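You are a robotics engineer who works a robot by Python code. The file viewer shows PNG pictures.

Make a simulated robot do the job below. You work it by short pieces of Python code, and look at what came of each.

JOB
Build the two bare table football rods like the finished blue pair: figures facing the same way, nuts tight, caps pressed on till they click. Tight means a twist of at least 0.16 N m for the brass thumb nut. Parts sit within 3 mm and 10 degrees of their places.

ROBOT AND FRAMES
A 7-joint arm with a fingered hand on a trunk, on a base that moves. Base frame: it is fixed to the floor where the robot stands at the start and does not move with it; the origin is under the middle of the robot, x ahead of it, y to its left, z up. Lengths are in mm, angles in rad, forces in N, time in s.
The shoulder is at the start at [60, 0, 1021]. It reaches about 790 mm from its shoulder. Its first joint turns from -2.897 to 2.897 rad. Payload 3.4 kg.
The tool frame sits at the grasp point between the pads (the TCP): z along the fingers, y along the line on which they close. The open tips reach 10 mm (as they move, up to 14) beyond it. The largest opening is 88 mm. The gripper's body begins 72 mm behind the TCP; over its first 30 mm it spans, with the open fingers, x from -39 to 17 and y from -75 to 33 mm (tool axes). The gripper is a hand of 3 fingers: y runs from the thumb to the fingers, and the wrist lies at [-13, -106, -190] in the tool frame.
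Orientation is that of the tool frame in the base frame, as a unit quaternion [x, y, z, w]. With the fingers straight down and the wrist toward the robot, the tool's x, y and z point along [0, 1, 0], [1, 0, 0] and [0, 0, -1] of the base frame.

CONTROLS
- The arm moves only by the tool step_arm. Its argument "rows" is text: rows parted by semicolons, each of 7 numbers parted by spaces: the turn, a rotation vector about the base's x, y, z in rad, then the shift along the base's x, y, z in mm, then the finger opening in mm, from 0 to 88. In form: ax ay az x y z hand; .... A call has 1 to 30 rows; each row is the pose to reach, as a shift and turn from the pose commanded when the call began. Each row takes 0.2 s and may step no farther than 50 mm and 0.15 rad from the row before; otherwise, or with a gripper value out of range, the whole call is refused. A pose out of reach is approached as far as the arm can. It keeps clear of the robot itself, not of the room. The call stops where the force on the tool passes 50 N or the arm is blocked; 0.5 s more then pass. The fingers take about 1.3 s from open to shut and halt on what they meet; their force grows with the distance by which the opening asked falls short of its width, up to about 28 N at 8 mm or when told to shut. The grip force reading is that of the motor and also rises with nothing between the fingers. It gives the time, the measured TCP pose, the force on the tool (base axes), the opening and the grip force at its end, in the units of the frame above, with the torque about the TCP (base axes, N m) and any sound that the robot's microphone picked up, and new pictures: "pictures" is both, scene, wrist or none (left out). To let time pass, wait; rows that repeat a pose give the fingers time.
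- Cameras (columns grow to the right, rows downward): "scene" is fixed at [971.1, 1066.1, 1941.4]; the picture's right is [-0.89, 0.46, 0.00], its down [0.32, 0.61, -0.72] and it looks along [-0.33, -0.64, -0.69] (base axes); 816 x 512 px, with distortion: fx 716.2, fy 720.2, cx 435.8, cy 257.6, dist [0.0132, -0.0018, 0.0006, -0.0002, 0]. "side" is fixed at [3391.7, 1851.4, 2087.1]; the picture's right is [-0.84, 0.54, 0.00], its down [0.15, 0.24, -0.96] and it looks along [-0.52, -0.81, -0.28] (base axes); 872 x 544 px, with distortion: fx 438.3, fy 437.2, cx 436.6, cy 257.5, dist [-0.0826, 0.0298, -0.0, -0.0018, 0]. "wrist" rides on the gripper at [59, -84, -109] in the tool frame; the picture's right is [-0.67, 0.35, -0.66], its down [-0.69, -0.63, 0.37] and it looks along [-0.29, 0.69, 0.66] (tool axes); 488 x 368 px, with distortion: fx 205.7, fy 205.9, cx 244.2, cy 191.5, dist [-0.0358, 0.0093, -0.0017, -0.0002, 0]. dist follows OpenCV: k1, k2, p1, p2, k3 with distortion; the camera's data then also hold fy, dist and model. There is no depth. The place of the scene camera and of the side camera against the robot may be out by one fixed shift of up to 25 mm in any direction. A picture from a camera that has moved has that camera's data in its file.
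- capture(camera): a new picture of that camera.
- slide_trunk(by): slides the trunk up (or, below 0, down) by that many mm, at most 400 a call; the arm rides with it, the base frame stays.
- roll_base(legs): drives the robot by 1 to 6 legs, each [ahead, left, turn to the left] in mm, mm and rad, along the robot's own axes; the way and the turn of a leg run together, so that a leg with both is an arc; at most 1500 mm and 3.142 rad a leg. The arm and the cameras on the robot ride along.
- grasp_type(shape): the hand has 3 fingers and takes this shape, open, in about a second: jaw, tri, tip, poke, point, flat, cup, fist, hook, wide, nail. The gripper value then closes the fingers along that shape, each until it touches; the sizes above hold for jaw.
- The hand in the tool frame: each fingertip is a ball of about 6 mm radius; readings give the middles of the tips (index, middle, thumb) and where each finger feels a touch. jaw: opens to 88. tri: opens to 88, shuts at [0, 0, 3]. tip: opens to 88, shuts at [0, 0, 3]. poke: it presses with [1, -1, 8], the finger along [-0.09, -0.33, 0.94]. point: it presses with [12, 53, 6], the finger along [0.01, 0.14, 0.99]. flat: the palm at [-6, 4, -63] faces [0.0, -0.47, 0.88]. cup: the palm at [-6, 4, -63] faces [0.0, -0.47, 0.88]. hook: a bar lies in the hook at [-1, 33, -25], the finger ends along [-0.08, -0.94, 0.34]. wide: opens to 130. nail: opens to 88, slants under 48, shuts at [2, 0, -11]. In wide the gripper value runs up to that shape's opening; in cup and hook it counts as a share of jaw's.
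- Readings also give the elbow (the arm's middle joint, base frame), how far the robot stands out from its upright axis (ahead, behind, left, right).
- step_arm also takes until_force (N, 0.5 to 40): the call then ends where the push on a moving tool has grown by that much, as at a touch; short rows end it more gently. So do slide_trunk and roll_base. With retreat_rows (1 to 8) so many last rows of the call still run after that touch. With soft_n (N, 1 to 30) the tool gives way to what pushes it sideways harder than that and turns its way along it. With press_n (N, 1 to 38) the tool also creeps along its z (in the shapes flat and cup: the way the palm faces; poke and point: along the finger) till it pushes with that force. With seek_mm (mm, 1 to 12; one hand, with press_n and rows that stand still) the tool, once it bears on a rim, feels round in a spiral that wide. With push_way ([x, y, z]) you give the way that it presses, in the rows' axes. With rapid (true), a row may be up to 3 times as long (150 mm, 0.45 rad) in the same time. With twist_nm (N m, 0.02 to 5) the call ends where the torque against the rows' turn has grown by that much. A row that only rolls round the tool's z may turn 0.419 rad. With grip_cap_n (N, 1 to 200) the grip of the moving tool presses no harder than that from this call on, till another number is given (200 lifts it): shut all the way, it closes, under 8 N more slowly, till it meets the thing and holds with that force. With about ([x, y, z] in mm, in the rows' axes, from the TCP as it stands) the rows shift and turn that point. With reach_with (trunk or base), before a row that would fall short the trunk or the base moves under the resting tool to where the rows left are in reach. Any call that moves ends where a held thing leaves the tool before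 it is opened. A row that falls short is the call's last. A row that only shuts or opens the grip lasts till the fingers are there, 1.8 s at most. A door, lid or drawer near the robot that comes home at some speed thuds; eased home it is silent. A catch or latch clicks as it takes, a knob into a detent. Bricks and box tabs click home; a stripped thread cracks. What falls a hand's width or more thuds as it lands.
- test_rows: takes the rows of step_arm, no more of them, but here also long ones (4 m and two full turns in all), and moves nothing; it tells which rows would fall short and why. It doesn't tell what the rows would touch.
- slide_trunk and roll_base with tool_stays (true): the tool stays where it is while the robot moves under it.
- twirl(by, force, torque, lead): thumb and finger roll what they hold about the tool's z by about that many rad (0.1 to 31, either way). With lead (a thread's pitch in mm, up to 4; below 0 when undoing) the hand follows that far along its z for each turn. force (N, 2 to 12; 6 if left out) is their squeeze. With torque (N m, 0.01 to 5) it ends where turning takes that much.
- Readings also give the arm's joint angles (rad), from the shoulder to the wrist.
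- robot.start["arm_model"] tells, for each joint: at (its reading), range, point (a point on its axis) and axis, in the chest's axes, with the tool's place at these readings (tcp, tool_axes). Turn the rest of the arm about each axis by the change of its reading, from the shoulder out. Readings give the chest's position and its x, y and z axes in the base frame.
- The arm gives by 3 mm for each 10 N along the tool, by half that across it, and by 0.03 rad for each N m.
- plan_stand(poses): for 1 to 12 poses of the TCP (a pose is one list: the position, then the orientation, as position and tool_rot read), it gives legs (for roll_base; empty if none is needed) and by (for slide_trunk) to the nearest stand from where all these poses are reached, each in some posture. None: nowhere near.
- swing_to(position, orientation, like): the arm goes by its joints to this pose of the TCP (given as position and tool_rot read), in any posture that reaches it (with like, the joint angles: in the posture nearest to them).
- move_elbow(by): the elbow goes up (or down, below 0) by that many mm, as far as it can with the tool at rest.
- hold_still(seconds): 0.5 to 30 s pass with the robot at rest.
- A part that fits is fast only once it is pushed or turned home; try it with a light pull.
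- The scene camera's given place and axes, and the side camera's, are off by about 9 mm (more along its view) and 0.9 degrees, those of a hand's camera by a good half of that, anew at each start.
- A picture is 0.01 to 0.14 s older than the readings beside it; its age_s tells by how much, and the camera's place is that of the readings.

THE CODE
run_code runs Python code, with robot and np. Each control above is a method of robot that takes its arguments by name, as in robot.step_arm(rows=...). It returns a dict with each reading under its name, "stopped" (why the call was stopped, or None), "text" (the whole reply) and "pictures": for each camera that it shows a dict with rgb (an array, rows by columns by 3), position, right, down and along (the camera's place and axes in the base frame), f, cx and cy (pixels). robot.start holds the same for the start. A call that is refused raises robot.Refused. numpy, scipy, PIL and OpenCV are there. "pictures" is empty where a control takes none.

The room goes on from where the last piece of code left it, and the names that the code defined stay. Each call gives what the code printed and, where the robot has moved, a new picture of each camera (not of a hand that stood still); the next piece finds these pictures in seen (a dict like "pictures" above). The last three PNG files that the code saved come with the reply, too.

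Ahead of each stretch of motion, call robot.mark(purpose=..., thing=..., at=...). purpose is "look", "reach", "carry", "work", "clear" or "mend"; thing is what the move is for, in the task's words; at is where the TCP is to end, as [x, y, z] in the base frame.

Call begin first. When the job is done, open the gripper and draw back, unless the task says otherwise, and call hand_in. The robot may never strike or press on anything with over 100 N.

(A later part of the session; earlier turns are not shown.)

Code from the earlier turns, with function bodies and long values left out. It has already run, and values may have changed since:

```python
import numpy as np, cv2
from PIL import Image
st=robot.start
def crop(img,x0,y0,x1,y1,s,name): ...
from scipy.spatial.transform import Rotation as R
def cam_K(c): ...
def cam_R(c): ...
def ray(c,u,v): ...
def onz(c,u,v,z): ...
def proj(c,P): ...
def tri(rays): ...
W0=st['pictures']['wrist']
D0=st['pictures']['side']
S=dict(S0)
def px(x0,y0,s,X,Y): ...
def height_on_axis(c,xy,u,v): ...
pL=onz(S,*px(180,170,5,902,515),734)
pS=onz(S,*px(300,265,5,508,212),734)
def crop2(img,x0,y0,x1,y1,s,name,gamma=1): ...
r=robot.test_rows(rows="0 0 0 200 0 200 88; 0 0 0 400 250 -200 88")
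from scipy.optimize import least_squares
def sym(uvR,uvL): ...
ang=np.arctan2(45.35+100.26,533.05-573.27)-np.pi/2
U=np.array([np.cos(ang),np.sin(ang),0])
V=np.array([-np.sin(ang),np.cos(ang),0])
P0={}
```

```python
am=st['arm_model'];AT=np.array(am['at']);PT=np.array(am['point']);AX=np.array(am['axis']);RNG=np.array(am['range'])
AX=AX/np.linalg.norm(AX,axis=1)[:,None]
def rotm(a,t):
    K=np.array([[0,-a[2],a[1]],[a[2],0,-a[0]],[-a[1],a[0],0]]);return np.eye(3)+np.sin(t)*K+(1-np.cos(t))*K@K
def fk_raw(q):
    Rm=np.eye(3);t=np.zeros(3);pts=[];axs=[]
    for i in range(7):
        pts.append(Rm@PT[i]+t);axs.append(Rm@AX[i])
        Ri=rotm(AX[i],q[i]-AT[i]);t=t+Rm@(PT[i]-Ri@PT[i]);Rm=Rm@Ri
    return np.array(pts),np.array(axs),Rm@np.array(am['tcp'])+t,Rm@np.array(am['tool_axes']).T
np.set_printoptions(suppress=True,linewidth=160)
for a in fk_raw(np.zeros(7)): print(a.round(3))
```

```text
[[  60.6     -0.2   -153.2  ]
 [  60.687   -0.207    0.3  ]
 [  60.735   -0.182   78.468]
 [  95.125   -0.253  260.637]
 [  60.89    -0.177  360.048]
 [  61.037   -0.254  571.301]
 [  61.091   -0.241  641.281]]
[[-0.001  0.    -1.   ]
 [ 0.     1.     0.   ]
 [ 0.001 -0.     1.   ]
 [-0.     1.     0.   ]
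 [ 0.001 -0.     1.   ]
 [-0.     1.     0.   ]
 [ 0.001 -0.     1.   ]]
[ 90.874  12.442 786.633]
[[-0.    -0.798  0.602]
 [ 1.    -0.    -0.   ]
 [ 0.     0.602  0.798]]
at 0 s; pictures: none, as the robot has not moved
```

```python
lib=r'''
import numpy as np
L1,L2,AO=260.4,310.7,34.3
SH=np.array([60.7,-0.2,0.3])
RT0=np.array([[0,-0.7985,0.602],[1,0,0],[0,0.602,0.7985]]);RT0=RT0/np.linalg.norm(RT0,axis=0)
TW=RT0.T@np.array([29.84,12.7,215.33])   # wrist->tcp in tool axes
def Rz(t):c,s=np.cos(t),np.sin(t);return np.array([[c,-s,0],[s,c,0],[0,0,1.]])
def Ry(t):c,s=np.cos(t),np.sin(t);return np.array([[c,0,s],[0,1,0],[-s,0,c]])
def Rx(t):c,s=np.cos(t),np.sin(t);return np.array([[1,0,0],[0,c,-s],[0,s,c]])
def ori(psi,th=0,ph=0):
    psi,th,ph=np.radians([psi,th,ph])
    y=np.array([np.cos(psi),np.sin(psi),0]);xh=np.array([-np.sin(psi),np.cos(psi),0]);up=np.array([0,0,1.])
    return np.array([np.cos(th)*xh+np.sin(th)*up,y,np.sin(th)*xh-np.cos(th)*up]).T@Rx(ph)
def chain(q,stand):
    bx,by,h,cz=stand;Rb=Rz(h);s=np.array([bx,by,cz])+Rb@SH
    Ru=Rb@Rz(-q[0])@Ry(q[1])@Rz(q[2]);e=s+Ru@np.array([AO,0,L1]);Rf=Ru@Ry(q[3])
    w=e+Rf@np.array([-AO,0,L2]);Rt=Rf@Rz(q[4])@Ry(q[5])@Rz(q[6])@RT0
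    return dict(s=s,u=s+Ru@np.array([0,0,170.]),e=e,f=e+Rf@np.array([-AO,0,100.]),w=w,R=Rt,p=w+Rt@TW)
def ik(p,Rt,stand,sw,qref=None):
    bx,by,h,cz=stand;Rb=Rz(h);s=np.array([bx,by,cz])+Rb@SH
    W=Rb.T@(np.array(p,float)-Rt@TW-s);d=np.linalg.norm(W)
    l1=np.hypot(L1,AO);l2=np.hypot(L2,AO);c=(d*d-l1*l1-l2*l2)/(2*l1*l2)
    if abs(c)>1:return None
    q4=np.arccos(c)+np.arctan2(AO,L1)+np.arctan2(AO,L2)
    w=np.array([AO,0,L1])+Ry(q4)@np.array([-AO,0,L2])
    az=np.arctan2(W[1],W[0]);q2=np.arctan2(np.hypot(W[0],W[1]),W[2])-np.arctan2(w[0],w[2])
    a=W/d;K=np.array([[0,-a[2],a[1]],[a[2],0,-a[0]],[-a[1],a[0],0]])
    Ru=(np.eye(3)+np.sin(sw)*K+(1-np.cos(sw))*K@K)@Rz(az)@Ry(q2)
    def zyz(M):
        b=np.arccos(np.clip(M[2,2],-1,1));a=np.arctan2(M[1,2],M[0,2]);c=np.arctan2(M[2,1],-M[2,0])
        wr=lambda t:(t+np.pi)%(2*np.pi)-np.pi
        return [(a,b,c),(wr(a+np.pi),-b,wr(c+np.pi))]
    us=zyz(Ru);ws=zyz((Ru@Ry(q4)).T@Rb.T@Rt@RT0.T)
    u=min(us,key=lambda t:abs(t[2])+0.5*abs(t[0]))
    w_=ws[0] if qref is None else min(ws,key=lambda t:np.abs(np.array(t)-qref[4:]).sum())
    return np.array([-u[0],u[1],u[2],q4,*w_])
def swivel(q,stand):
    c=chain(q,stand);a=c['w']-c['s'];a/=np.linalg.norm(a);e=c['e']-c['s'];e-=a*(e@a)
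    up=np.array([0,0,1.]);up=up-a*(up@a);return np.arctan2(np.cross(up,e)@a,up@e)
def spheres(c,width=40):
    out=[]
    def seg(a,b,r0,r1,n,nm):
        for t in np.linspace(0,1,n):out.append((*(a+(b-a)*t),r0+(r1-r0)*t,nm))
    seg(c['s'],c['u'],55,46,5,0);seg(c['u'],c['e'],46,58,4,0);seg(c['e'],c['f'],58,44,4,1);seg(c['f'],c['w'],42,33,12,1)
    T=lambda *v:c['p']+c['R']@np.array(v,float)
    seg(c['w'],T(-13,-55,-122),38,36,5,2)
    seg(T(-11,-50,-112),T(-8,-35,-90),32,28,3,3);seg(T(-5,-25,-95),T(-3,10,-75),24,20,4,3)
    seg(T(59,-84,-109),T(10,-70,-135),20,12,4,4)
    return np.array(out)
def clear(c,obs,skip=()):
    sp=spheres(c);best=(1e9,None,None)
    for nm,(a,b,r) in obs.items():
        if nm in skip:continue
        ab=b-a;t=np.clip((sp[:,:3]-a)@ab/(ab@ab),0,1);d=np.linalg.norm(sp[:,:3]-a-t[:,None]*ab,axis=1)-sp[:,3]-r
        i=d.argmin()
        if d[i]<best[0]:best=(round(float(d[i])),nm,['upper','fore','wrist','hand','cam'][int(sp[i,4])])
    return best
'''
open('lib.py','w').write(lib);exec(lib)
q0=np.array(st['joint angles']);stand0=(-1,-0.5,0,1020.8)
c=chain(q0,stand0);print(c['p'],c['e'],swivel(q0,stand0),ik(c['p'],c['R'],stand0,swivel(q0,stand0)))
def uv(u,v,z=0):return U*u+V*v+np.array([0,0,z])
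def vert(p,z0,z1,r):return (np.array([p[0],p[1],z0]),np.array([p[0],p[1],z1]),r)
OBS=dict(L=vert(pL,730,1103,7),S=vert(pS,730,1012,7),FL=vert(P0['FLbase'],730,1112,18),FS=vert(P0['FSbase'],730,1017,18),
 FLf=(P0['FLbase']*[1,1,0]+[0,0,1045]-35*V,P0['FLbase']*[1,1,0]+[0,0,1045]+80*V,18),
 tA=vert(P0['tA'],705,775,11),tB=vert(P0['tB'],705,805,11),tC=vert(P0['tC'],705,775,11),tD=vert(P0['tD'],705,805,11))
A=np.degrees(ang)
def mkstand(u,v,cz,h=None):
    p=uv(u,v);return (p[0],p[1],ang if h is None else h,cz)
def jm(q):return float(np.min(np.minimum(q-RNG[:,0],RNG[:,1]-q)))
def ev(p,Rt,stand,sw=0,skip=()):
    q=ik(p,Rt,stand,sw)
    if q is None:return None
    return q,jm(q),clear(chain(q,stand),OBS,skip)
for stn in [mkstand(200,-400,1100),mkstand(200,-175,1100)]:
  print('stand',np.round(stn,2))
  for nm,z in [('L',760),('L',1130),('S',760),('S',1040)]:
    p=(pL if nm=='L' else pS).copy();p[2]=z
    for th in (0,35):
      print(nm,z,th,[(psi,(lambda e:None if e is None else (round(e[1],2),e[2][0]))(ev(p,ori(A+psi,th),stn))) for psi in range(-120,121,30)])
```

```text
[ 303.31497375 -251.14085621  968.51686602] [  50.71279898  -17.69918767 1283.04447472] 0.0678346619960398 [ 0.468 -0.11  -0.595  2.183  0.693  0.84  -1.491]
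stand [ 299.28 -332.31    0.27 1100.  ]
L 760 0 [(-120, (0.03, -24)), (-90, (0.15, -24)), (-60, (0.13, -24)), (-30, (-0.08, -24)), (0, (-0.04, -24)), (30, (-0.22, -24)), (60, (-0.09, -24)), (90, (0.05, -24)), (120, (0.22, -24))]
L 760 35 [(-120, (0.49, 5)), (-90, (0.49, 20)), (-60, (0.21, 20)), (-30, (0.05, 20)), (0, (0.07, 20)), (30, (0.28, 20)), (60, (0.57, 20)), (90, (0.88, 20)), (120, (0.72, 19))]
L 1130 0 [(-120, (0.04, 76)), (-90, (0.2, 76)), (-60, (0.44, 76)), (-30, (0.42, 76)), (0, (0.29, 76)), (30, (0.26, 76)), (60, (0.34, 76)), (90, (0.51, 76)), (120, (0.44, 76))]
L 1130 35 [(-120, (-0.01, 71)), (-90, (0.02, 71)), (-60, (0.18, 71)), (-30, (0.0, 71)), (0, (0.03, 71)), (30, (0.24, 71)), (60, (0.54, 71)), (90, (0.29, 71)), (120, (0.03, 71))]
S 760 0 [(-120, (-0.05, -24)), (-90, (0.22, -24)), (-60, (0.4, -24)), (-30, (0.44, -24)), (0, (0.27, -24)), (30, (-0.01, -24)), (60, (-0.03, -24)), (90, (0.32, -24)), (120, (0.52, -24))]
S 760 35 [(-120, (0.34, 20)), (-90, (0.27, 20)), (-60, (0.41, 20)), (-30, (0.42, 20)), (0, (-0.09, 20)), (30, (0.35, -17)), (60, (0.71, -26)), (90, (0.87, -35)), (120, (0.62, -41))]
S 1040 0 [(-120, (-0.0, 77)), (-90, (0.2, 77)), (-60, (0.46, 77)), (-30, (0.73, 77)), (0, (0.5, 77)), (30, (0.37, 77)), (60, (0.39, 72)), (90, (0.54, 70)), (120, (0.79, 41))]
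S 1040 35 [(-120, (0.08, 72)), (-90, (-0.08, 72)), (-60, (0.01, 72)), (-30, (0.23, 72)), (0, (0.1, 51)), (30, (0.22, 16)), (60, (0.53, 35)), (90, (0.66, 64)), (120, (0.28, 72))]
stand [ 239.37 -115.43    0.27 1100.  ]
L 760 0 [(-120, (0.08, -24)), (-90, (-0.08, -24)), (-60, (0.03, -24)), (-30, (-0.04, -24)), (0, (-0.01, -24)), (30, (-0.07, -24)), (60, (0.04, -24)), (90, (0.15, -24)), (120, (0.1, -24))]
L 760 35 [(-120, (0.26, -6)), (-90, (0.04, 20)), (-60, (-0.26, -1)), (-30, (0.09, 20)), (0, (0.33, 20)), (30, (0.62, 20)), (60, (0.88, 20)), (90, (0.72, 2)), (120, (0.65, -22))]
L 1130 0 [(-120, (0.3, 76)), (-90, (0.42, 76)), (-60, (0.26, 76)), (-30, (0.18, 76)), (0, (0.21, 76)), (30, (0.33, 76)), (60, (0.51, 76)), (90, (0.31, 76)), (120, (0.13, 76))]
L 1130 35 [(-120, (0.17, 71)), (-90, (-0.0, 71)), (-60, (-0.08, 71)), (-30, (0.05, 71)), (0, (0.3, 71)), (30, (0.42, 71)), (60, (0.17, 71)), (90, (-0.03, 71)), (120, (-0.13, 71))]
S 760 0 [(-120, (0.06, -24)), (-90, (0.09, -24)), (-60, (-0.06, -24)), (-30, (0.02, -24)), (0, (-0.03, -24)), (30, (-0.02, -24)), (60, (-0.06, -24)), (90, (0.03, -24)), (120, (0.15, -24))]
S 760 35 [(-120, (0.56, 20)), (-90, (0.28, 20)), (-60, (0.05, 20)), (-30, (-0.2, 20)), (0, (0.08, -11)), (30, (0.32, -27)), (60, (0.6, -29)), (90, (0.87, 10)), (120, (0.73, 20))]
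S 1040 0 [(-120, (0.31, 77)), (-90, (0.43, 77)), (-60, (0.22, 77)), (-30, (0.04, 77)), (0, (-0.07, 77)), (30, (-0.04, 77)), (60, (0.1, 72)), (90, (0.3, 70)), (120, (0.5, 41))]
S 1040 35 [(-120, (0.08, 72)), (-90, (-0.12, 72)), (-60, (-0.21, 72)), (-30, (-0.33, 72)), (0, (-0.18, 51)), (30, (0.11, 16)), (60, (0.42, 35)), (90, (0.4, 64)), (120, (0.21, 72))]
at 0 s; pictures: none, as the robot has not moved
```

```python
import time
def pathscore(p,zs,Rt,stand,sw=0,skip=()):
    m=9;cl=999;qr=None
    for z in zs:
        q=ik([p[0],p[1],z],Rt,stand,sw)
        if q is None:return -1,-99
        if qr is not None and np.abs(q-qr)[4:].max()>1.6:return -0.9,-99
        qr=q
        m=min(m,jm(q),abs(q[5])-0.1,q[3]-0.5);cl=min(cl,clear(chain(q,stand),OBS,skip)[0])
    return m,cl
def okyaws(p,zs,th,stand,sw=0,skip=(),mm=0.15,cc=18):
    out=[]
    for psi in range(-180,180,15):
        m,cl=pathscore(p,zs,ori(A+psi,th),stand,sw,skip)
        if m>mm and cl>=cc:out.append(psi)
    return out
t0=time.time()
for u in (60,120,180):
  for v in (-450,-350,-250,-150):
    stn=mkstand(u,v,1060)
    print(u,v,'L',okyaws(pL,np.linspace(750,1135,6),35,stn),'S',okyaws(pS,np.linspace(750,1045,5),35,stn))
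print(time.time()-t0)
```

```text
60 -450 L [0, 15, 30, 45, 60, 75] S [15]
60 -350 L [0, 15, 30, 45, 60] S [15]
60 -250 L [-15, 0, 15, 30, 45] S [0, 15]
60 -150 L [-30, -15, 0, 15, 30] S [-15, 0, 15]
120 -450 L [15, 30, 45, 60, 75] S []
120 -350 L [15, 30, 45, 60, 75] S [15]
120 -250 L [15, 30, 45, 60] S [15]
120 -150 L [-15, 0, 15, 30, 45] S [15]
180 -450 L [45, 60, 75, 90] S []
180 -350 L [45, 60, 75] S []
180 -250 L [30, 45, 60] S []
180 -150 L [0, 15, 30, 45] S [-150]
4.887594699859619
at 0 s; pictures: none, as the robot has not moved
```

```python
stn=mkstand(120,-300,1060)
for th in (35,0):
 for psi in (-90,-60,-30,0,30,60):
  for z in (750,940,1135):
    q=ik([pL[0],pL[1],z],ori(A+psi,th),stn,0)
    print(th,psi,z,None if q is None else q.round(2), None if q is None else clear(chain(q,stn),OBS))
```

```text
35 -90 750 [-0.61  0.85  0.    2.22 -1.55  0.86 -2.37] (20, 'L', 'hand')
35 -90 940 [-0.61  0.1   0.    2.39 -1.12  1.   -3.08] (20, 'L', 'hand')
35 -90 1135 [-0.61 -0.27  0.    2.07 -0.88  1.39  2.58] (76, 'L', 'hand')
35 -60 750 [-0.41  0.83  0.    2.45 -2.41  0.96 -2.16] (20, 'L', 'hand')
35 -60 940 [-0.41 -0.13  0.    2.66 -1.66  0.58 -3.14] (20, 'L', 'hand')
35 -60 1135 [-0.41 -0.55  0.    2.28 -0.78  0.9   2.01] (76, 'L', 'hand')
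35 -30 750 [-0.    0.83  0.    2.49  3.03  1.04 -2.31] (20, 'L', 'hand')
35 -30 940 [-0.   -0.18  0.    2.71  2.77  0.26 -2.  ] (20, 'L', 'hand')
35 -30 1135 [-0.   -0.6   0.    2.32  0.17  0.58  0.63] (76, 'L', 'hand')
35 0 750 [ 0.28  0.84  0.    2.31  2.22  0.86 -2.29] (20, 'L', 'hand')
35 0 940 [ 0.28  0.02  0.    2.5   1.54  0.65 -1.4 ] (20, 'L', 'hand')
35 0 1135 [ 0.28 -0.37  0.    2.15  0.84  0.95 -0.43] (76, 'L', 'hand')
35 30 750 [ 0.32  0.91  0.    2.    1.45  0.86 -1.98] (20, 'L', 'hand')
35 30 940 [ 0.32  0.27  0.    2.16  1.1   1.01 -1.41] (20, 'L', 'hand')
35 30 1135 [ 0.32 -0.05  0.    1.86  0.88  1.36 -0.84] (76, 'L', 'hand')
35 60 750 [ 0.25  1.04  0.    1.65  0.92  1.08 -1.8 ] (20, 'L', 'hand')
35 60 940 [ 0.25  0.5   0.    1.81  0.81  1.33 -1.49] (20, 'L', 'hand')
35 60 1135 [ 0.25  0.24  0.    1.5   0.79  1.73 -1.09] (76, 'L', 'hand')
0 -90 750 [-0.44  0.82  0.    1.92 -0.78  0.88  2.67] (-24, 'L', 'hand')
0 -90 940 [-0.44  0.28  0.    1.98 -0.61  1.26  2.32] (-24, 'L', 'hand')
0 -90 1135 [-0.44  0.08  0.    1.58 -0.59  1.76  1.98] (81, 'L', 'hand')
0 -60 750 [-0.45  0.73  0.    2.15 -1.31  0.67  2.72] (-24, 'L', 'hand')
0 -60 940 [-0.45  0.1   0.    2.21 -0.82  0.96  2.03] (-24, 'L', 'hand')
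0 -60 1135 [-0.45 -0.13  0.    1.81 -0.65  1.44  1.58] (81, 'L', 'hand')
0 -30 750 [-0.36  0.67  0.    2.34 -2.1   0.57  2.95] (-24, 'L', 'hand')
0 -30 940 [-0.36 -0.06  0.    2.41 -0.99  0.59  1.67] (-24, 'L', 'hand')
0 -30 1135 [-0.36 -0.32  0.    1.98 -0.55  1.1   1.04] (81, 'L', 'hand')
0 0 750 [-0.16  0.65  0.    2.42 -2.97  0.57  3.12] (-24, 'L', 'hand')
0 0 940 [-0.16 -0.14  0.    2.49 -0.55  0.18  0.67] (-24, 'L', 'hand')
0 0 1135 [-0.16 -0.4   0.    2.04 -0.13  0.86  0.21] (81, 'L', 'hand')
0 30 750 [ 0.05  0.67  0.    2.35  2.46  0.55 -3.01] (-24, 'L', 'hand')
0 30 940 [ 0.05 -0.08  0.    2.42  0.98  0.4  -1.42] (-24, 'L', 'hand')
0 30 1135 [ 0.05 -0.33  0.    1.99  0.41  0.96 -0.72] (81, 'L', 'hand')
0 60 750 [ 0.15  0.72  0.    2.17  1.6   0.6  -2.73] (-24, 'L', 'hand')
0 60 940 [ 0.15  0.09  0.    2.24  0.91  0.79 -1.86] (-24, 'L', 'hand')
0 60 1135 [ 0.15 -0.15  0.    1.83  0.63  1.27 -1.33] (81, 'L', 'hand')
at 0 s; pictures: none, as the robot has not moved
```

```python
def flipw(q):
    q=q.copy();q[4]=(q[4]+2*np.pi)%(2*np.pi)-np.pi;q[5]=-q[5];q[6]=(q[6]+2*np.pi)%(2*np.pi)-np.pi;return q
def pathscore(p,zs,Rt,stand,sw=0,skip=(),br=1):
    m=9;cl=999;qr=None
    for z in zs:
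        q=ik([p[0],p[1],z],Rt,stand,sw)
        if q is None:return -1,-99
        if br<0:q=flipw(q)
        if qr is not None and np.abs(q-qr)[4:].max()>1.6:return -0.9,-99
        qr=q
        m=min(m,jm(q),abs(q[5])-0.2,q[3]-0.5)
        if m<0:return m,-99
        cl=min(cl,clear(chain(q,stand),OBS,skip)[0])
    return m,cl
def rng(l):
    if not l:return '-'
    o=[];a=b=l[0]
    for x in l[1:]:
        if x==b+15:b=x
        else:o.append((a,b));a=b=x
    o.append((a,b));return ','.join(f'{a}..{b}' for a,b in o)
def okyaws(p,zs,th,stand,sw=0,skip=(),mm=0.12,cc=18,br=1):
    return [psi for psi in range(-150,151,15) if (lambda r:r[0]>mm and r[1]>=cc)(pathscore(p,zs,ori(A+psi,th),stand,sw,skip,br))]
T=[('L',pL,np.linspace(750,1135,6),35),('S',pS,np.linspace(750,1045,5),35),('Ltop',pL,[1080,1140],0),('Stop',pS,[990,1050],0)]
for k in ['g1','g2','b1','b2','b3','b4','r1','r2','y','wA','wD']:T.append((k,P0[k],[720,850],35))
for k in ['tA','tD']:T.append((k,P0[k],[780,900],35))
for k in ['n1','n2','cap1','cap2']:T.append((k,P0[k],[712,850],0))
for (u,v,cz) in [(100,-300,1090),(130,-400,1090),(100,-150,1090),(220,-400,1090)]:
    stn=mkstand(u,v,cz);print('STAND',u,v,cz)
    for nm,p,zs,th in T:
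        sk=(nm,) if nm[0]=='t' else ()
        print('  ',nm,'+:',rng(okyaws(p,zs,th,stn,skip=sk)),'   -:',rng(okyaws(p,zs,th,stn,skip=sk,br=-1)))
```

```text
STAND 100 -300 1090
   L +: 0..75    -: -105..-90,0..75
   S +: 15..15    -: -120..-30,15..15
   Ltop +: -105..120    -: -105..-15,30..120
   Stop +: -105..0,45..150    -: -90..0,45..150
   g1 +: 15..30    -: 15..30
   g2 +: -    -: -
   b1 +: -30..-15    -: -90..-15
   b2 +: -120..-15,30..45    -: -120..45
   b3 +: -    -: -45..-15
   b4 +: 45..60    -: -30..0,45..60
   r1 +: -150..-105,-45..60,150..150    -: -150..-105,-45..60
   r2 +: -150..-105,-60..15,150..150    -: -150..15,150..150
   y +: -    -: -
   wA +: -75..-75,-30..0    -: -75..0
   wD +: -90..-90,-45..-15    -: -135..-15
   tA +: -    -: -75..-60
   tD +: -45..-15    -: -135..-90,-45..-15
   n1 +: -    -: -
   n2 +: 30..30    -: 30..30
   cap1 +: -    -: 75..120
   cap2 +: -    -: -
STAND 130 -400 1090
   L +: 15..90    -: -105..-75,15..90
   S +: -    -: -105..-15
   Ltop +: -90..135    -: -90..0,45..135
   Stop +: -75..15,60..150    -: -75..15,60..150
   g1 +: 0..45    -: 0..45
   g2 +: 0..0    -: 0..0
   b1 +: -    -: -60..-15
   b2 +: -15..0,45..45    -: -75..45
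   b3 +: -15..-15    -: -15..-15
   b4 +: -    -: -
   r1 +: -150..-120,0..105,150..150    -: -150..-120,0..90
   r2 +: -150..-135,-30..150    -: -150..-135,-30..60
   y +: -    -: -
   wA +: -75..-60,-15..0    -: -75..0
   wD +: -105..-90,-45..15    -: -135..15
   tA +: -60..-60    -: -75..-60
   tD +: -75..-75,-45..15    -: -150..-75,-45..15
   n1 +: -    -: -
   n2 +: -    -: -
   cap1 +: -    -: -90..-90,105..150
   cap2 +: -    -: -
STAND 100 -150 1090
   L +: -30..45    -: -105..-105,-30..45
   S +: 0..15    -: -150..-90,0..15
   Ltop +: -120..90    -: -120..-45,15..90
   Stop +: -135..-15,30..150    -: -105..-15,30..135
   g1 +: -    -: -
   g2 +: -    -: -
   b1 +: -135..-135,-75..-45    -: -135..-15
   b2 +: -150..-75,45..45,135..150    -: -135..-75,45..45
   b3 +: -30..-30,15..15    -: -90..15
   b4 +: -30..-15,30..90    -: -90..90
   r1 +: -120..-105,-60..0    -: -135..0
   r2 +: -75..-45    -: -150..-45
   y +: -    -: -
   wA +: -45..0    -: -75..0
   wD +: -60..-60    -: -120..-105,-60..-60
   tA +: -    -: -
   tD +: -120..-105,-60..-60    -: -120..-105,-60..-60
   n1 +: -90..-30,75..90    -: -90..-30,75..90
   n2 +: -45..15,75..120    -: -45..15,75..120
   cap1 +: 60..90    -: 15..90
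   cap2 +: -    -: -
STAND 220 -400 1090
   L +: 60..105    -: -105..-90,60..105
   S +: -    -: -105..-30
   Ltop +: -90..0,60..150    -: -90..0,60..150
   Stop +: -90..30,75..150    -: -75..30,75..150
   g1 +: 15..75    -: 15..75
   g2 +: -45..-45,-15..30    -: -45..30
   b1 +: -15..-15    -: -75..-15
   b2 +: -90..-75,-30..0,45..45    -: -90..45
   b3 +: -    -: -30..0
   b4 +: 0..0    -: 0..15
   r1 +: 15..105,150..150    -: 15..75
   r2 +: -30..150    -: -30..45,150..150
   y +: 30..30    -: -135..-120,30..30
   wA +: 0..0    -: 0..0
   wD +: -135..-105,-45..15    -: -135..-105,-45..15
   tA +: -75..-75,75..90    -: -75..-75,75..90
   tD +: -90..-90,-45..45    -: -150..45
   n1 +: -    -: -
   n2 +: -    -: -
   cap1 +: -    -: -
   cap2 +: 30..30    -: 30..30
at 0 s; pictures: none, as the robot has not moved
```

```python
def touv(p):return np.array([p@U,p@V,p[2]]).round(1)
crop2(W0['rgb'],0,220,280,368,4,'a.png',0.7)
crop2(D0['rgb'],520,290,710,430,6,'b.png',0.7)
print('leg foot wrist',touv(onz(W0,166,267,0)))
print('leg far right scene',touv(onz(S,219,430,0)))
print('base corner',onz(W0,48,297,100),onz(W0,35,285,280))
print([touv(onz(S,*uv_,704)) for uv_ in [(314,175),(132,267),(596,385)]])
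print('other table corner',touv(onz(S,602,340,750)), 'chair leg',touv(onz(S,356,152,0)),touv(onz(S,421,128,0)),touv(onz(S,304,118,0)))
```

```text
leg foot wrist [ 405.3 -611.1    0. ]
leg far right scene [ 862.5 -619.4    0. ]
base corner [ 229.0789555  -184.32939094  100.        ] [ 234.7484651  -141.17235496  280.        ]
[array([ 360.2, -672.2,  704. ]), array([ 909.1, -671.5,  704. ]), array([351.2, 328. , 704. ])]
other table corner [279.9 279.7 750. ] chair leg [ -375.6 -1503.3     0. ] [ -730.4 -1446.1    -0. ] [ -364.6 -1903.4     0. ]
at 0 s; pictures: a.png, b.png
```

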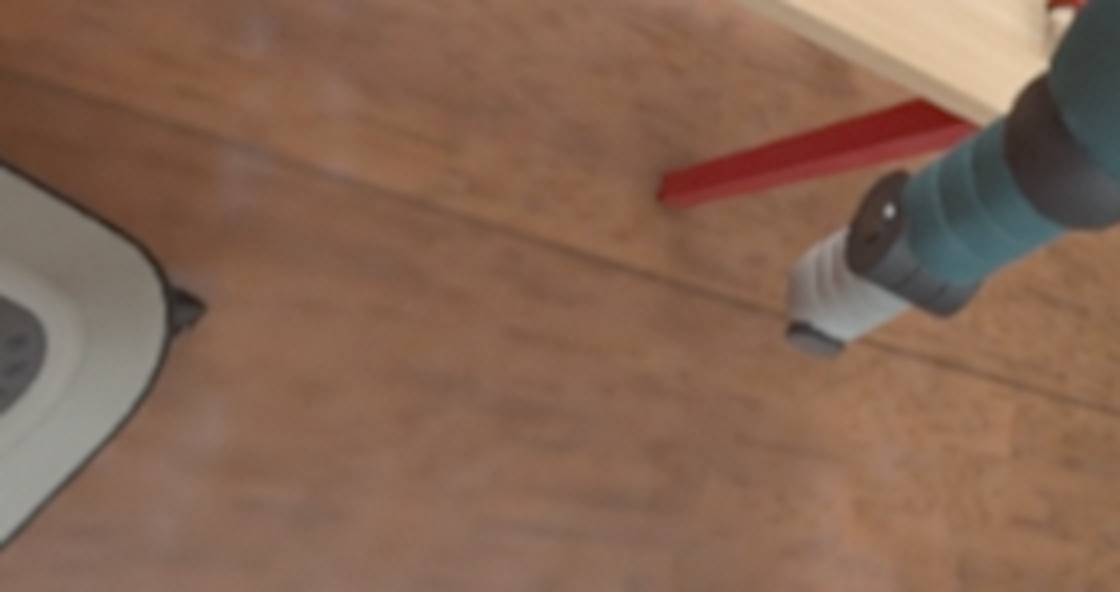

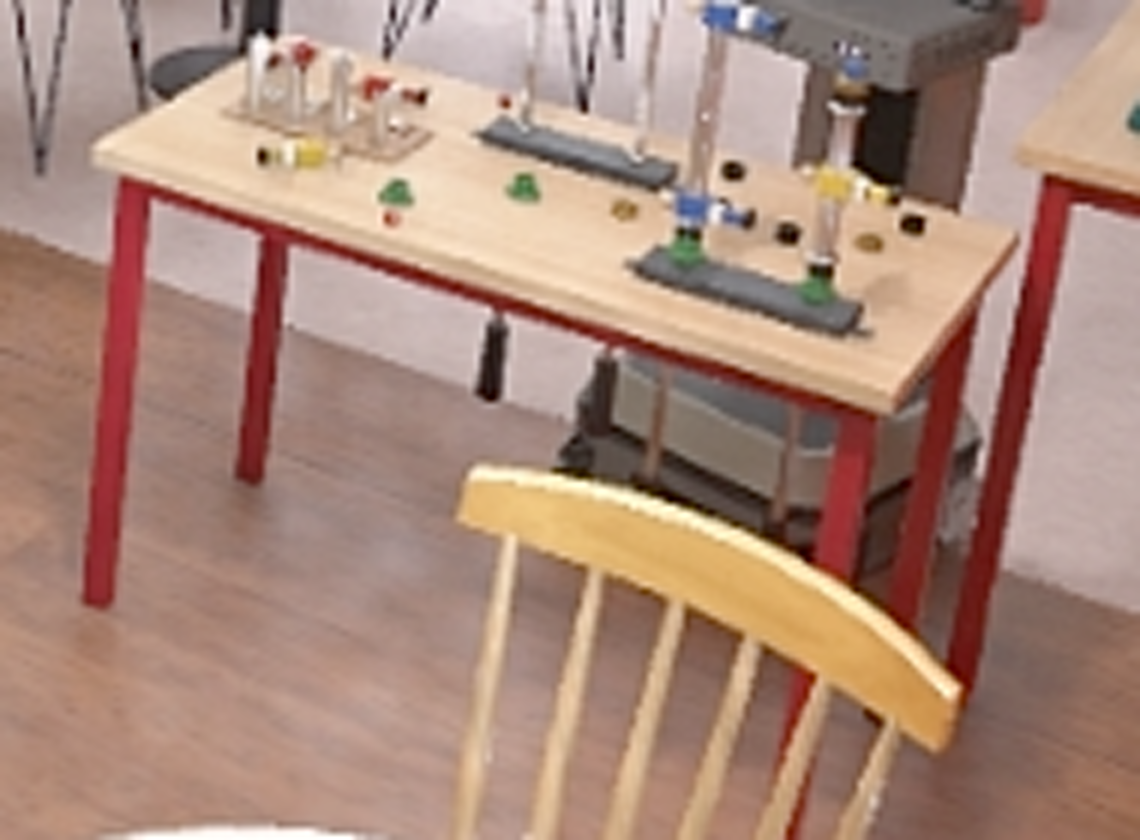

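```python
for (u,v,cz) in [(190,-335,1090)]:
    stn=mkstand(u,v,cz);print('STAND',u,v,cz)
    for nm,p,zs,th in T:
        sk=(nm,) if nm[0]=='t' else ()
        print(nm)
        for sw in (-0.7,-0.35,0,0.35,0.7):
            a,b=rng(okyaws(p,zs,th,stn,sw,skip=sk)),rng(okyaws(p,zs,th,stn,sw,skip=sk,br=-1))
            if a!='-' or b!='-':print('    sw',sw,'+:',a,'   -:',b)
q=ik(P0['g2'],ori(A,35),stn,0.5);print(touv(chain(q,stn)['e']))
```

```text
STAND 190 -335 1090
L
    sw -0.35 +: 45..60    -: -105..-105,45..60
    sw 0 +: 45..90    -: -105..-105,45..90
    sw 0.35 +: 45..105    -: 45..75
    sw 0.7 +: 45..105    -: -
S
    sw -0.7 +: 90..90    -: 90..90
    sw -0.35 +: -    -: -90..-60
    sw 0 +: -120..-120    -: -120..-60
    sw 0.35 +: -105..-105    -: -105..-60
    sw 0.7 +: 75..90    -: -75..-60
Ltop
    sw -0.7 +: -105..-15,45..90    -: 45..90
    sw -0.35 +: -105..-15,45..120    -: 45..120
    sw 0 +: -105..-15,45..135    -: -105..-15,45..135
    sw 0.35 +: -75..-15,45..150    -: -75..-15
    sw 0.7 +: -45..-15,45..150    -: -45..-15
Stop
    sw -0.7 +: -105..135    -: 30..135
    sw -0.35 +: -120..15,45..150    -: 45..150
    sw 0 +: -105..15,60..150    -: -75..15,60..150
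    sw 0.35 +: -90..45,75..150    -: -90..45
    sw 0.7 +: -60..150    -: -60..45
g1
    sw 0 +: 15..60    -: 15..60
    sw 0.35 +: 0..60    -: 0..60
    sw 0.7 +: 30..60    -: 30..30
g2
    sw -0.7 +: -90..-90    -: -
    sw -0.35 +: 0..15    -: 0..15
    sw 0 +: -15..15    -: -15..15
    sw 0.35 +: 0..15    -: -60..-45,0..15
    sw 0.7 +: 15..15    -: -75..-30
b1
    sw -0.7 +: -    -: -45..-45
    sw -0.35 +: -30..-15    -: -75..-15
    sw 0 +: -30..-15    -: -90..-15
    sw 0.35 +: -    -: -90..-15
    sw 0.7 +: -90..-75    -: -90..-45
b2
    sw -0.7 +: 45..45,135..150    -: 45..45,135..150
    sw -0.35 +: -120..-105,-30..-15,45..45,150..150    -: -75..-15,45..45,150..150
    sw 0 +: -120..-15,45..45    -: -105..-15,45..45
    sw 0.35 +: -120..-15    -: -120..-15
    sw 0.7 +: -120..-15    -: -120..-15
b3
    sw -0.7 +: -60..-45    -: -30..-30,15..15
    sw -0.35 +: -    -: -60..-30,15..15
    sw 0 +: 0..0    -: -60..0
    sw 0.35 +: -    -: -60..-15
    sw 0.7 +: -    -: -60..-30
b4
    sw -0.7 +: -30..-15,45..75    -: 30..75
    sw -0.35 +: -30..-30,45..75    -: -30..-15,45..75
    sw 0 +: 60..75    -: -30..15,60..75
    sw 0.35 +: 75..75    -: -30..15,75..75
    sw 0.7 +: -    -: -30..30
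r1
    sw -0.7 +: -15..105    -: -15..105
    sw -0.35 +: -15..105,150..150    -: -15..105
    sw 0 +: -15..105,150..150    -: -15..60
    sw 0.35 +: -150..-135,-15..105,150..150    -: -150..-135,-15..30,150..150
    sw 0.7 +: -150..-135,0..105,150..150    -: -150..-135,105..105,150..150
r2
    sw -0.7 +: -45..105    -: -45..105
    sw -0.35 +: -150..-150,-45..135    -: -150..-150,-45..75
    sw 0 +: -150..-150,-45..150    -: -150..-150,-45..45,150..150
    sw 0.35 +: -150..-150,-45..150    -: -150..-150,-45..0,120..150
    sw 0.7 +: -150..-150,-30..150    -: -150..-150,-30..-30,90..150
y
    sw 0.35 +: -    -: -120..-120
    sw 0.7 +: -    -: -120..-120
wA
    sw -0.7 +: -15..0    -: -15..0
    sw -0.35 +: -15..0    -: -15..0
    sw 0 +: -15..0    -: -15..0
    sw 0.35 +: -15..0    -: -15..0
    sw 0.7 +: -150..-135    -: -150..-135
wD
    sw -0.7 +: -45..15    -: -75..15
    sw -0.35 +: -120..-105,-45..15    -: -135..15
    sw 0 +: -135..-90,-45..15    -: -135..15
    sw 0.35 +: -135..-90,-45..15    -: -135..15
    sw 0.7 +: -135..-135,-15..15    -: -135..-60,-15..-15
tA
    sw 0 +: -75..-75    -: -75..-60
    sw 0.35 +: -    -: -75..-60
    sw 0.7 +: -150..-120    -: -150..-120,-75..-60
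tD
    sw -0.7 +: -60..15    -: -75..15
    sw -0.35 +: -60..15    -: -150..-105,-75..15
    sw 0 +: -90..-90,-45..15    -: -150..15
    sw 0.35 +: -30..15    -: -150..-75,-30..15
    sw 0.7 +: -15..15    -: -150..-60
n1
    sw -0.7 +: -75..-30    -: -
    sw -0.35 +: -60..-45,75..75    -: 75..75
n2
    sw -0.7 +: 15..30,60..90    -: 60..90
    sw -0.35 +: 15..30,75..90    -: 75..90
    sw 0 +: 15..30,90..90    -: 15..30,90..90
    sw 0.35 +: 15..45,90..90    -: 15..45
    sw 0.7 +: 15..60    -: 15..60
cap1
cap2
    sw 0.7 +: -15..15    -: -15..0
[ 488.9 -445.  1104.8]
at 0 s; pictures: none, as the robot has not moved
```

```python
LOG=[]   # wrist views with the readings beside them
cur=dict(st)
def pose(r=None):
    r=r or cur;return np.array(r['position'],float),R.from_quat(r['tool_rot']).as_matrix()
def standof(r=None):
    r=r or cur;c=r['chest position'];ax=np.array(r['chest axes']);return (c[0],c[1],np.arctan2(ax[0][1],ax[0][0]),c[2])
def upd(r,show=True):
    global cur
    if 'position' in r:cur=r
    if show:
        p,Rm=pose();q=np.array(cur['joint angles'])
        print('t',cur['t'],'stop',r['stopped'],'uv',touv(p),'F',cur['force'],'w',cur['width'],cur['finger_force'],'q',q.round(2),'sw',round(swivel(q,standof()),2),'cz',standof()[3])
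    return r
def snap(tag,scene=False):
    w=robot.capture(camera='wrist')['pictures']['wrist']
    d=dict(tag=tag,w=w,r=cur)
    if scene:d['s']=robot.capture(camera='scene')['pictures']['scene']
    LOG.append(d);return len(LOG)-1
LOG.append(dict(tag='start',w=W0,r=st,s=S))
def base_to(u,v,h=None,**kw):
    x,y,h0=cur['robot x, y, heading'];h=ang if h is None else h;t=h-h0
    d=Rz(-h0)[:2,:2]@(uv(u,v)[:2]-[x,y])
    if abs(t)>0.01:
        Vm=np.array([[np.sin(t),-(1-np.cos(t))],[1-np.cos(t),np.sin(t)]])/t;d=np.linalg.solve(Vm,d)
    else:t=0.
    return upd(robot.roll_base(legs=[[float(d[0]),float(d[1]),float(t)]],**kw))
robot.mark(purpose='reach',thing='green bush',at=[859,-72,725])
r=upd(robot.slide_trunk(by=60));snap('trunk')
r=base_to(190,-335);print(r['text']);snap('stand')
```

```text
t 1.3 stop None uv [ 225.4 -320.4 1027.6] F [-0.5, -0.5, -0.5] w 87.8 0.1 q [ 0.47 -0.11 -0.59  2.19  0.7   0.84 -1.49] sw 0.07 cz 1081.5
t 3.9 stop None uv [ 490.9 -583.5 1029.1] F [0.2, 0.5, -0.7] w 87.8 0.0 q [ 0.47 -0.11 -0.59  2.18  0.7   0.84 -1.49] sw 0.07 cz 1081.3
t: 3.9
position: [628.5, -431.7, 1029.1]
tool_rot: [0.606, 0.795, 0.001, 0.001]
force: [0.2, 0.5, -0.7]
wrist_torque: [-0.03, 0.01, -0.03]
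width: 87.8
finger_force: 0.0
shape: jaw
fingertips: [[5.3, 49.5, 1.9], [-8.8, 50.0, 2.5], [-0.2, -49.9, 1.8]]
joint angles: [0.471, -0.11, -0.593, 2.185, 0.695, 0.838, -1.494]
elbow: [323.7, -272.3, 1343.0]
trunk travel left (down, up): [-555.0, 35.0]
robot x, y, heading: [269.0, -269.1, 0.269]
stands out: [367.0, 272.0, 277.0, 307.0]
chest position: [269.8, -269.7, 1081.3]
chest axes: [[0.9645, 0.264, 0.0006], [-0.264, 0.9645, 0.0], [-0.0006, -0.0001, 1.0]]
at 4 s; pictures: scene, wrist, side
```

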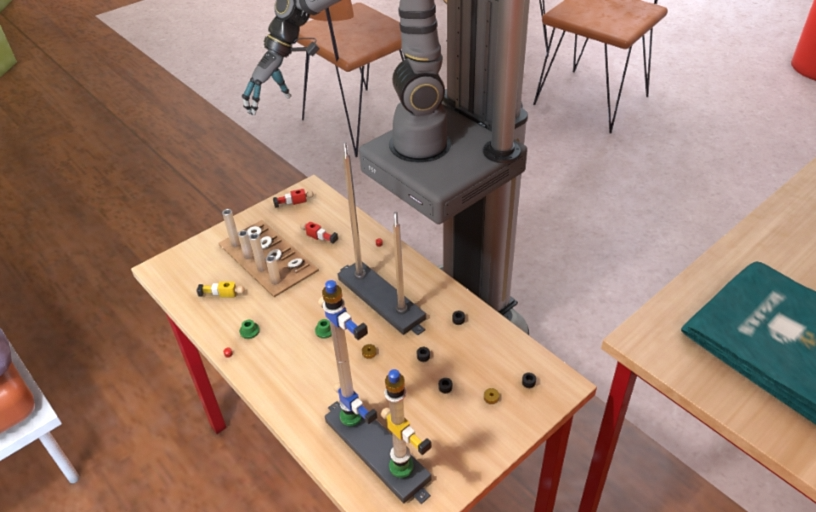

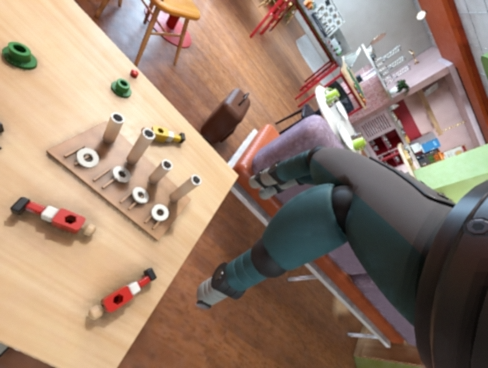

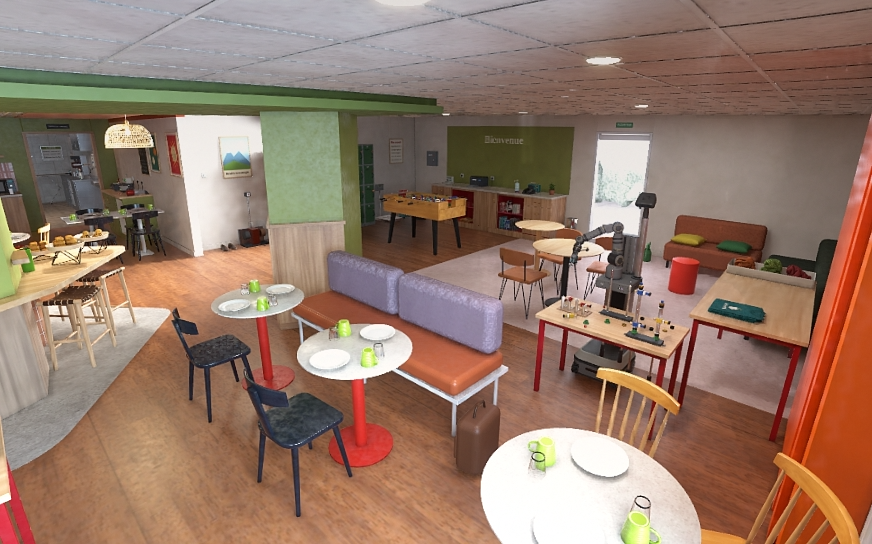

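```python
lib2=r'''
from scipy.interpolate import CubicSpline,PchipInterpolator
def jac(q,stand):
    c0=chain(q,stand);J=np.zeros((6,7))
    for i in range(7):
        d=q.copy();d[i]+=1e-5;c=chain(d,stand)
        J[:3,i]=(c['p']-c0['p'])/1e-5/1000;J[3:,i]=R.from_matrix(c['R']@c0['R'].T).as_rotvec()/1e-5
    return c0,J
JW=np.ones(7)
def track(q,stand,poses):
    out=[];q=q.copy()
    for p,Rm in poses:
        for it in range(12):
            c,J=jac(q,stand);e=np.r_[(p-c['p'])/1000,R.from_matrix(Rm@c['R'].T).as_rotvec()]
            if np.abs(e).max()<3e-4:break
            Wi=np.diag(1/JW);dq=Wi@J.T@np.linalg.solve(J@Wi@J.T+1e-5*np.eye(6),e)
            q=q+dq*min(1,0.15/np.abs(dq).max())
        out.append(q.copy())
    return np.array(out)
def mkpath(wps,vmax=44,wmax=0.13,blend=60,vend=0.35,p0=None):
    # wps: list of (p,R); polyline with rounded corners, eased at both ends
    P=[np.array(p0[0],float)]+[np.array(w[0],float) for w in wps];Rs=[p0[1]]+[w[1] for w in wps]
    ang_=[R.from_matrix(Rs[i+1]@Rs[i].T).as_rotvec() for i in range(len(wps))]
    Ls=np.array([max(np.linalg.norm(P[i+1]-P[i]),np.linalg.norm(ang_[i])*vmax/wmax,1e-3) for i in range(len(wps))]);cs=np.r_[0,np.cumsum(Ls)]
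    def lin(s):
        i=min(max(np.searchsorted(cs,s)-1,0),len(Ls)-1);t=(s-cs[i])/Ls[i]
        return P[i]+(P[i+1]-P[i])*t,R.from_rotvec(ang_[i]*t).as_matrix()@Rs[i]
    def at(s):
        for k in range(1,len(cs)-1):
            b=min(blend,Ls[k-1]/2,Ls[k]/2)
            if abs(s-cs[k])<b:
                t=(s-cs[k]+b)/(2*b);a=lin(cs[k]-b+b*t);c=lin(cs[k]+b*t)
                return a[0]+(c[0]-a[0])*t,R.from_rotvec(R.from_matrix(c[1]@a[1].T).as_rotvec()*t).as_matrix()@a[1]
        return lin(s)
    tot=cs[-1];n=1
    while True:
        w=np.array([min(1,0.55+0.45*i,vend+0.33*(n-1-i)) for i in range(n)])
        if w.sum()*vmax>=tot:break
        n+=1
    ss=np.cumsum(w)/w.sum()*tot
    return [at(min(s,tot)) for s in ss]
def rowstr(poses,widths,p0):
    return ';'.join(' '.join(f'{x:.5f}' for x in R.from_matrix(Rm@p0[1].T).as_rotvec())+' '+' '.join(f'{x:.2f}' for x in p-p0[0])+f' {w:.1f}' for (p,Rm),w in zip(poses,widths))
def report(qs,stand,skip=(),every=3):
    cl=[clear(chain(q,stand),OBS,skip) for q in qs];i=int(np.argmin([c[0] for c in cl]));ms=[jm(q) for q in qs]
    print(' rows',len(qs),'minclear',cl[i],'at',i,'jm',round(min(ms),2),'at',int(np.argmin(ms)),'min|q6|',round(np.abs(qs[:,5]).min(),2),'end q',qs[-1].round(2),'sw',round(swivel(qs[-1],stand),2),'maxdq',round(np.abs(np.diff(qs,axis=0)).max(),2) if len(qs)>1 else 0)
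    return cl[i][0],min(ms)
'''
open('lib2.py','w').write(lib2);exec(lib2)
CMD=dict(pose=pose(),w=88.)
def plan(wps,skip=(),q=None,stand=None,p0=None,**kw):
    ps=mkpath(wps,p0=p0 or CMD['pose'],**kw);stand=stand or standof()
    qs=track(np.array(cur['joint angles']) if q is None else q,stand,ps);report(qs,stand,skip);return ps,qs
def run(ps,w=None,show=True,**kw):
    ws=[CMD['w'] if w is None else w]*len(ps) if not isinstance(w,(list,np.ndarray)) else list(w)
    for i in range(0,len(ps),30):
        r=robot.step_arm(rows=rowstr(ps[i:i+30],ws[i:i+30],CMD['pose']),**kw);upd(r,show)
        if r['stopped']:
            CMD['pose']=pose();CMD['w']=ws[i:i+30][-1];print(r['text'][:400]);return r
        CMD['pose']=ps[i:i+30][-1];CMD['w']=ws[i:i+30][-1]
    return r
O=lambda psi,th=0,ph=0:ori(A+psi,th,ph)
crop2(LOG[-1]['w']['rgb'],0,30,250,330,4,'a.png',0.9)
for psi in (0,15,25):
    ps,qs=plan([(uv(620,-480,900),O(psi,20)),(uv(808,-298,830),O(psi,35)),(uv(808,-298,725),O(psi,35))])
```

```text
rows 15 minclear (30, 'tB', 'wrist') at 14 jm 0.36 at 1 min|q6| 0.63 end q [ 0.15  1.32 -0.05  1.24  1.72  0.63 -1.46] sw -0.05 maxdq 0.15
 rows 15 minclear (42, 'tB', 'wrist') at 14 jm 0.38 at 0 min|q6| 0.85 end q [ 0.16  1.46 -0.12  0.93  1.4   0.85 -1.26] sw -0.13 maxdq 0.16
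 rows 15 minclear (59, 'tB', 'wrist') at 14 jm 0.39 at 0 min|q6| 0.86 end q [ 0.17  1.63 -0.16  0.59  1.24  1.04 -1.13] sw -0.18 maxdq 0.19
at 4 s; pictures: a.png
```

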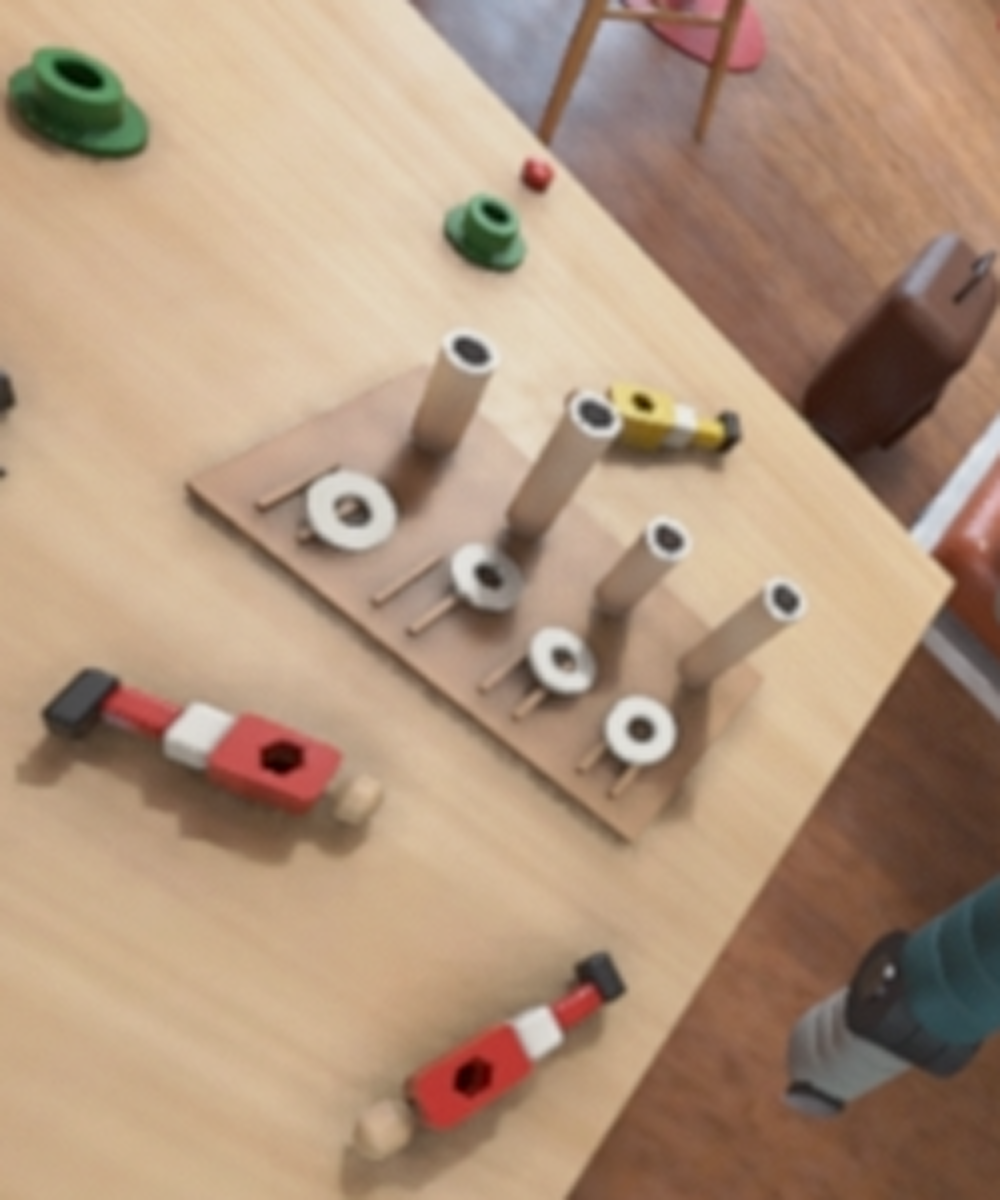

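```python
robot.mark(purpose='reach',thing='green bush',at=[859,-72,725])
ps,qs=plan([(uv(640,-470,890),O(10,25))])
r=run(ps,w=list(np.linspace(80,56,len(ps))));i=snap('overtray',True);print(r['text'])
print(touv(ps[-1][0]),np.degrees(R.from_matrix(pose()[1]@ps[-1][1].T).as_rotvec()))
crop2(LOG[i]['w']['rgb'],0,0,488,368,3,'a.png',0.9)
```

```text
rows 7 minclear (131, 'tB', 'hand') at 6 jm 0.38 at 0 min|q6| 0.84 end q [ 0.38  0.61 -0.35  1.89  1.28  0.99 -1.62] sw -0.2 maxdq 0.14
t 5.9 stop None uv [ 641.2 -469.5  888.3] F [-0.4, 0.5, 0.2] w 55.9 0.1 q [ 0.4   0.61 -0.32  1.89  1.28  0.98 -1.62] sw -0.18 cz 1081.3
t: 5.9
position: [743.1, -281.8, 888.3]
tool_rot: [0.522, 0.825, 0.116, -0.18]
force: [-0.4, 0.5, 0.2]
wrist_torque: [0.02, -0.01, 0.0]
width: 55.9
finger_force: 0.1
shape: jaw
fingertips: [[5.2, 33.9, 4.2], [-9.4, 34.2, 3.3], [0.3, -33.6, 2.6]]
joint angles: [0.401, 0.613, -0.319, 1.892, 1.276, 0.977, -1.625]
elbow: [501.8, -290.7, 1276.3]
joints allow a turn about the tool's z of: [3.142, -1.92]
trunk travel left (down, up): [-555.0, 35.0]
robot x, y, heading: [268.9, -269.1, 0.269]
stands out: [515.0, 272.0, 277.0, 297.0]
chest position: [270.0, -269.4, 1081.3]
chest axes: [[0.9646, 0.2639, 0.0002], [-0.2639, 0.9646, -0.0001], [-0.0003, 0.0001, 1.0]]
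[ 640. -470.  890.] [-0.14718129 -0.29072184 -0.13060644]
at 6 s; pictures: scene, wrist, side, a.png
```

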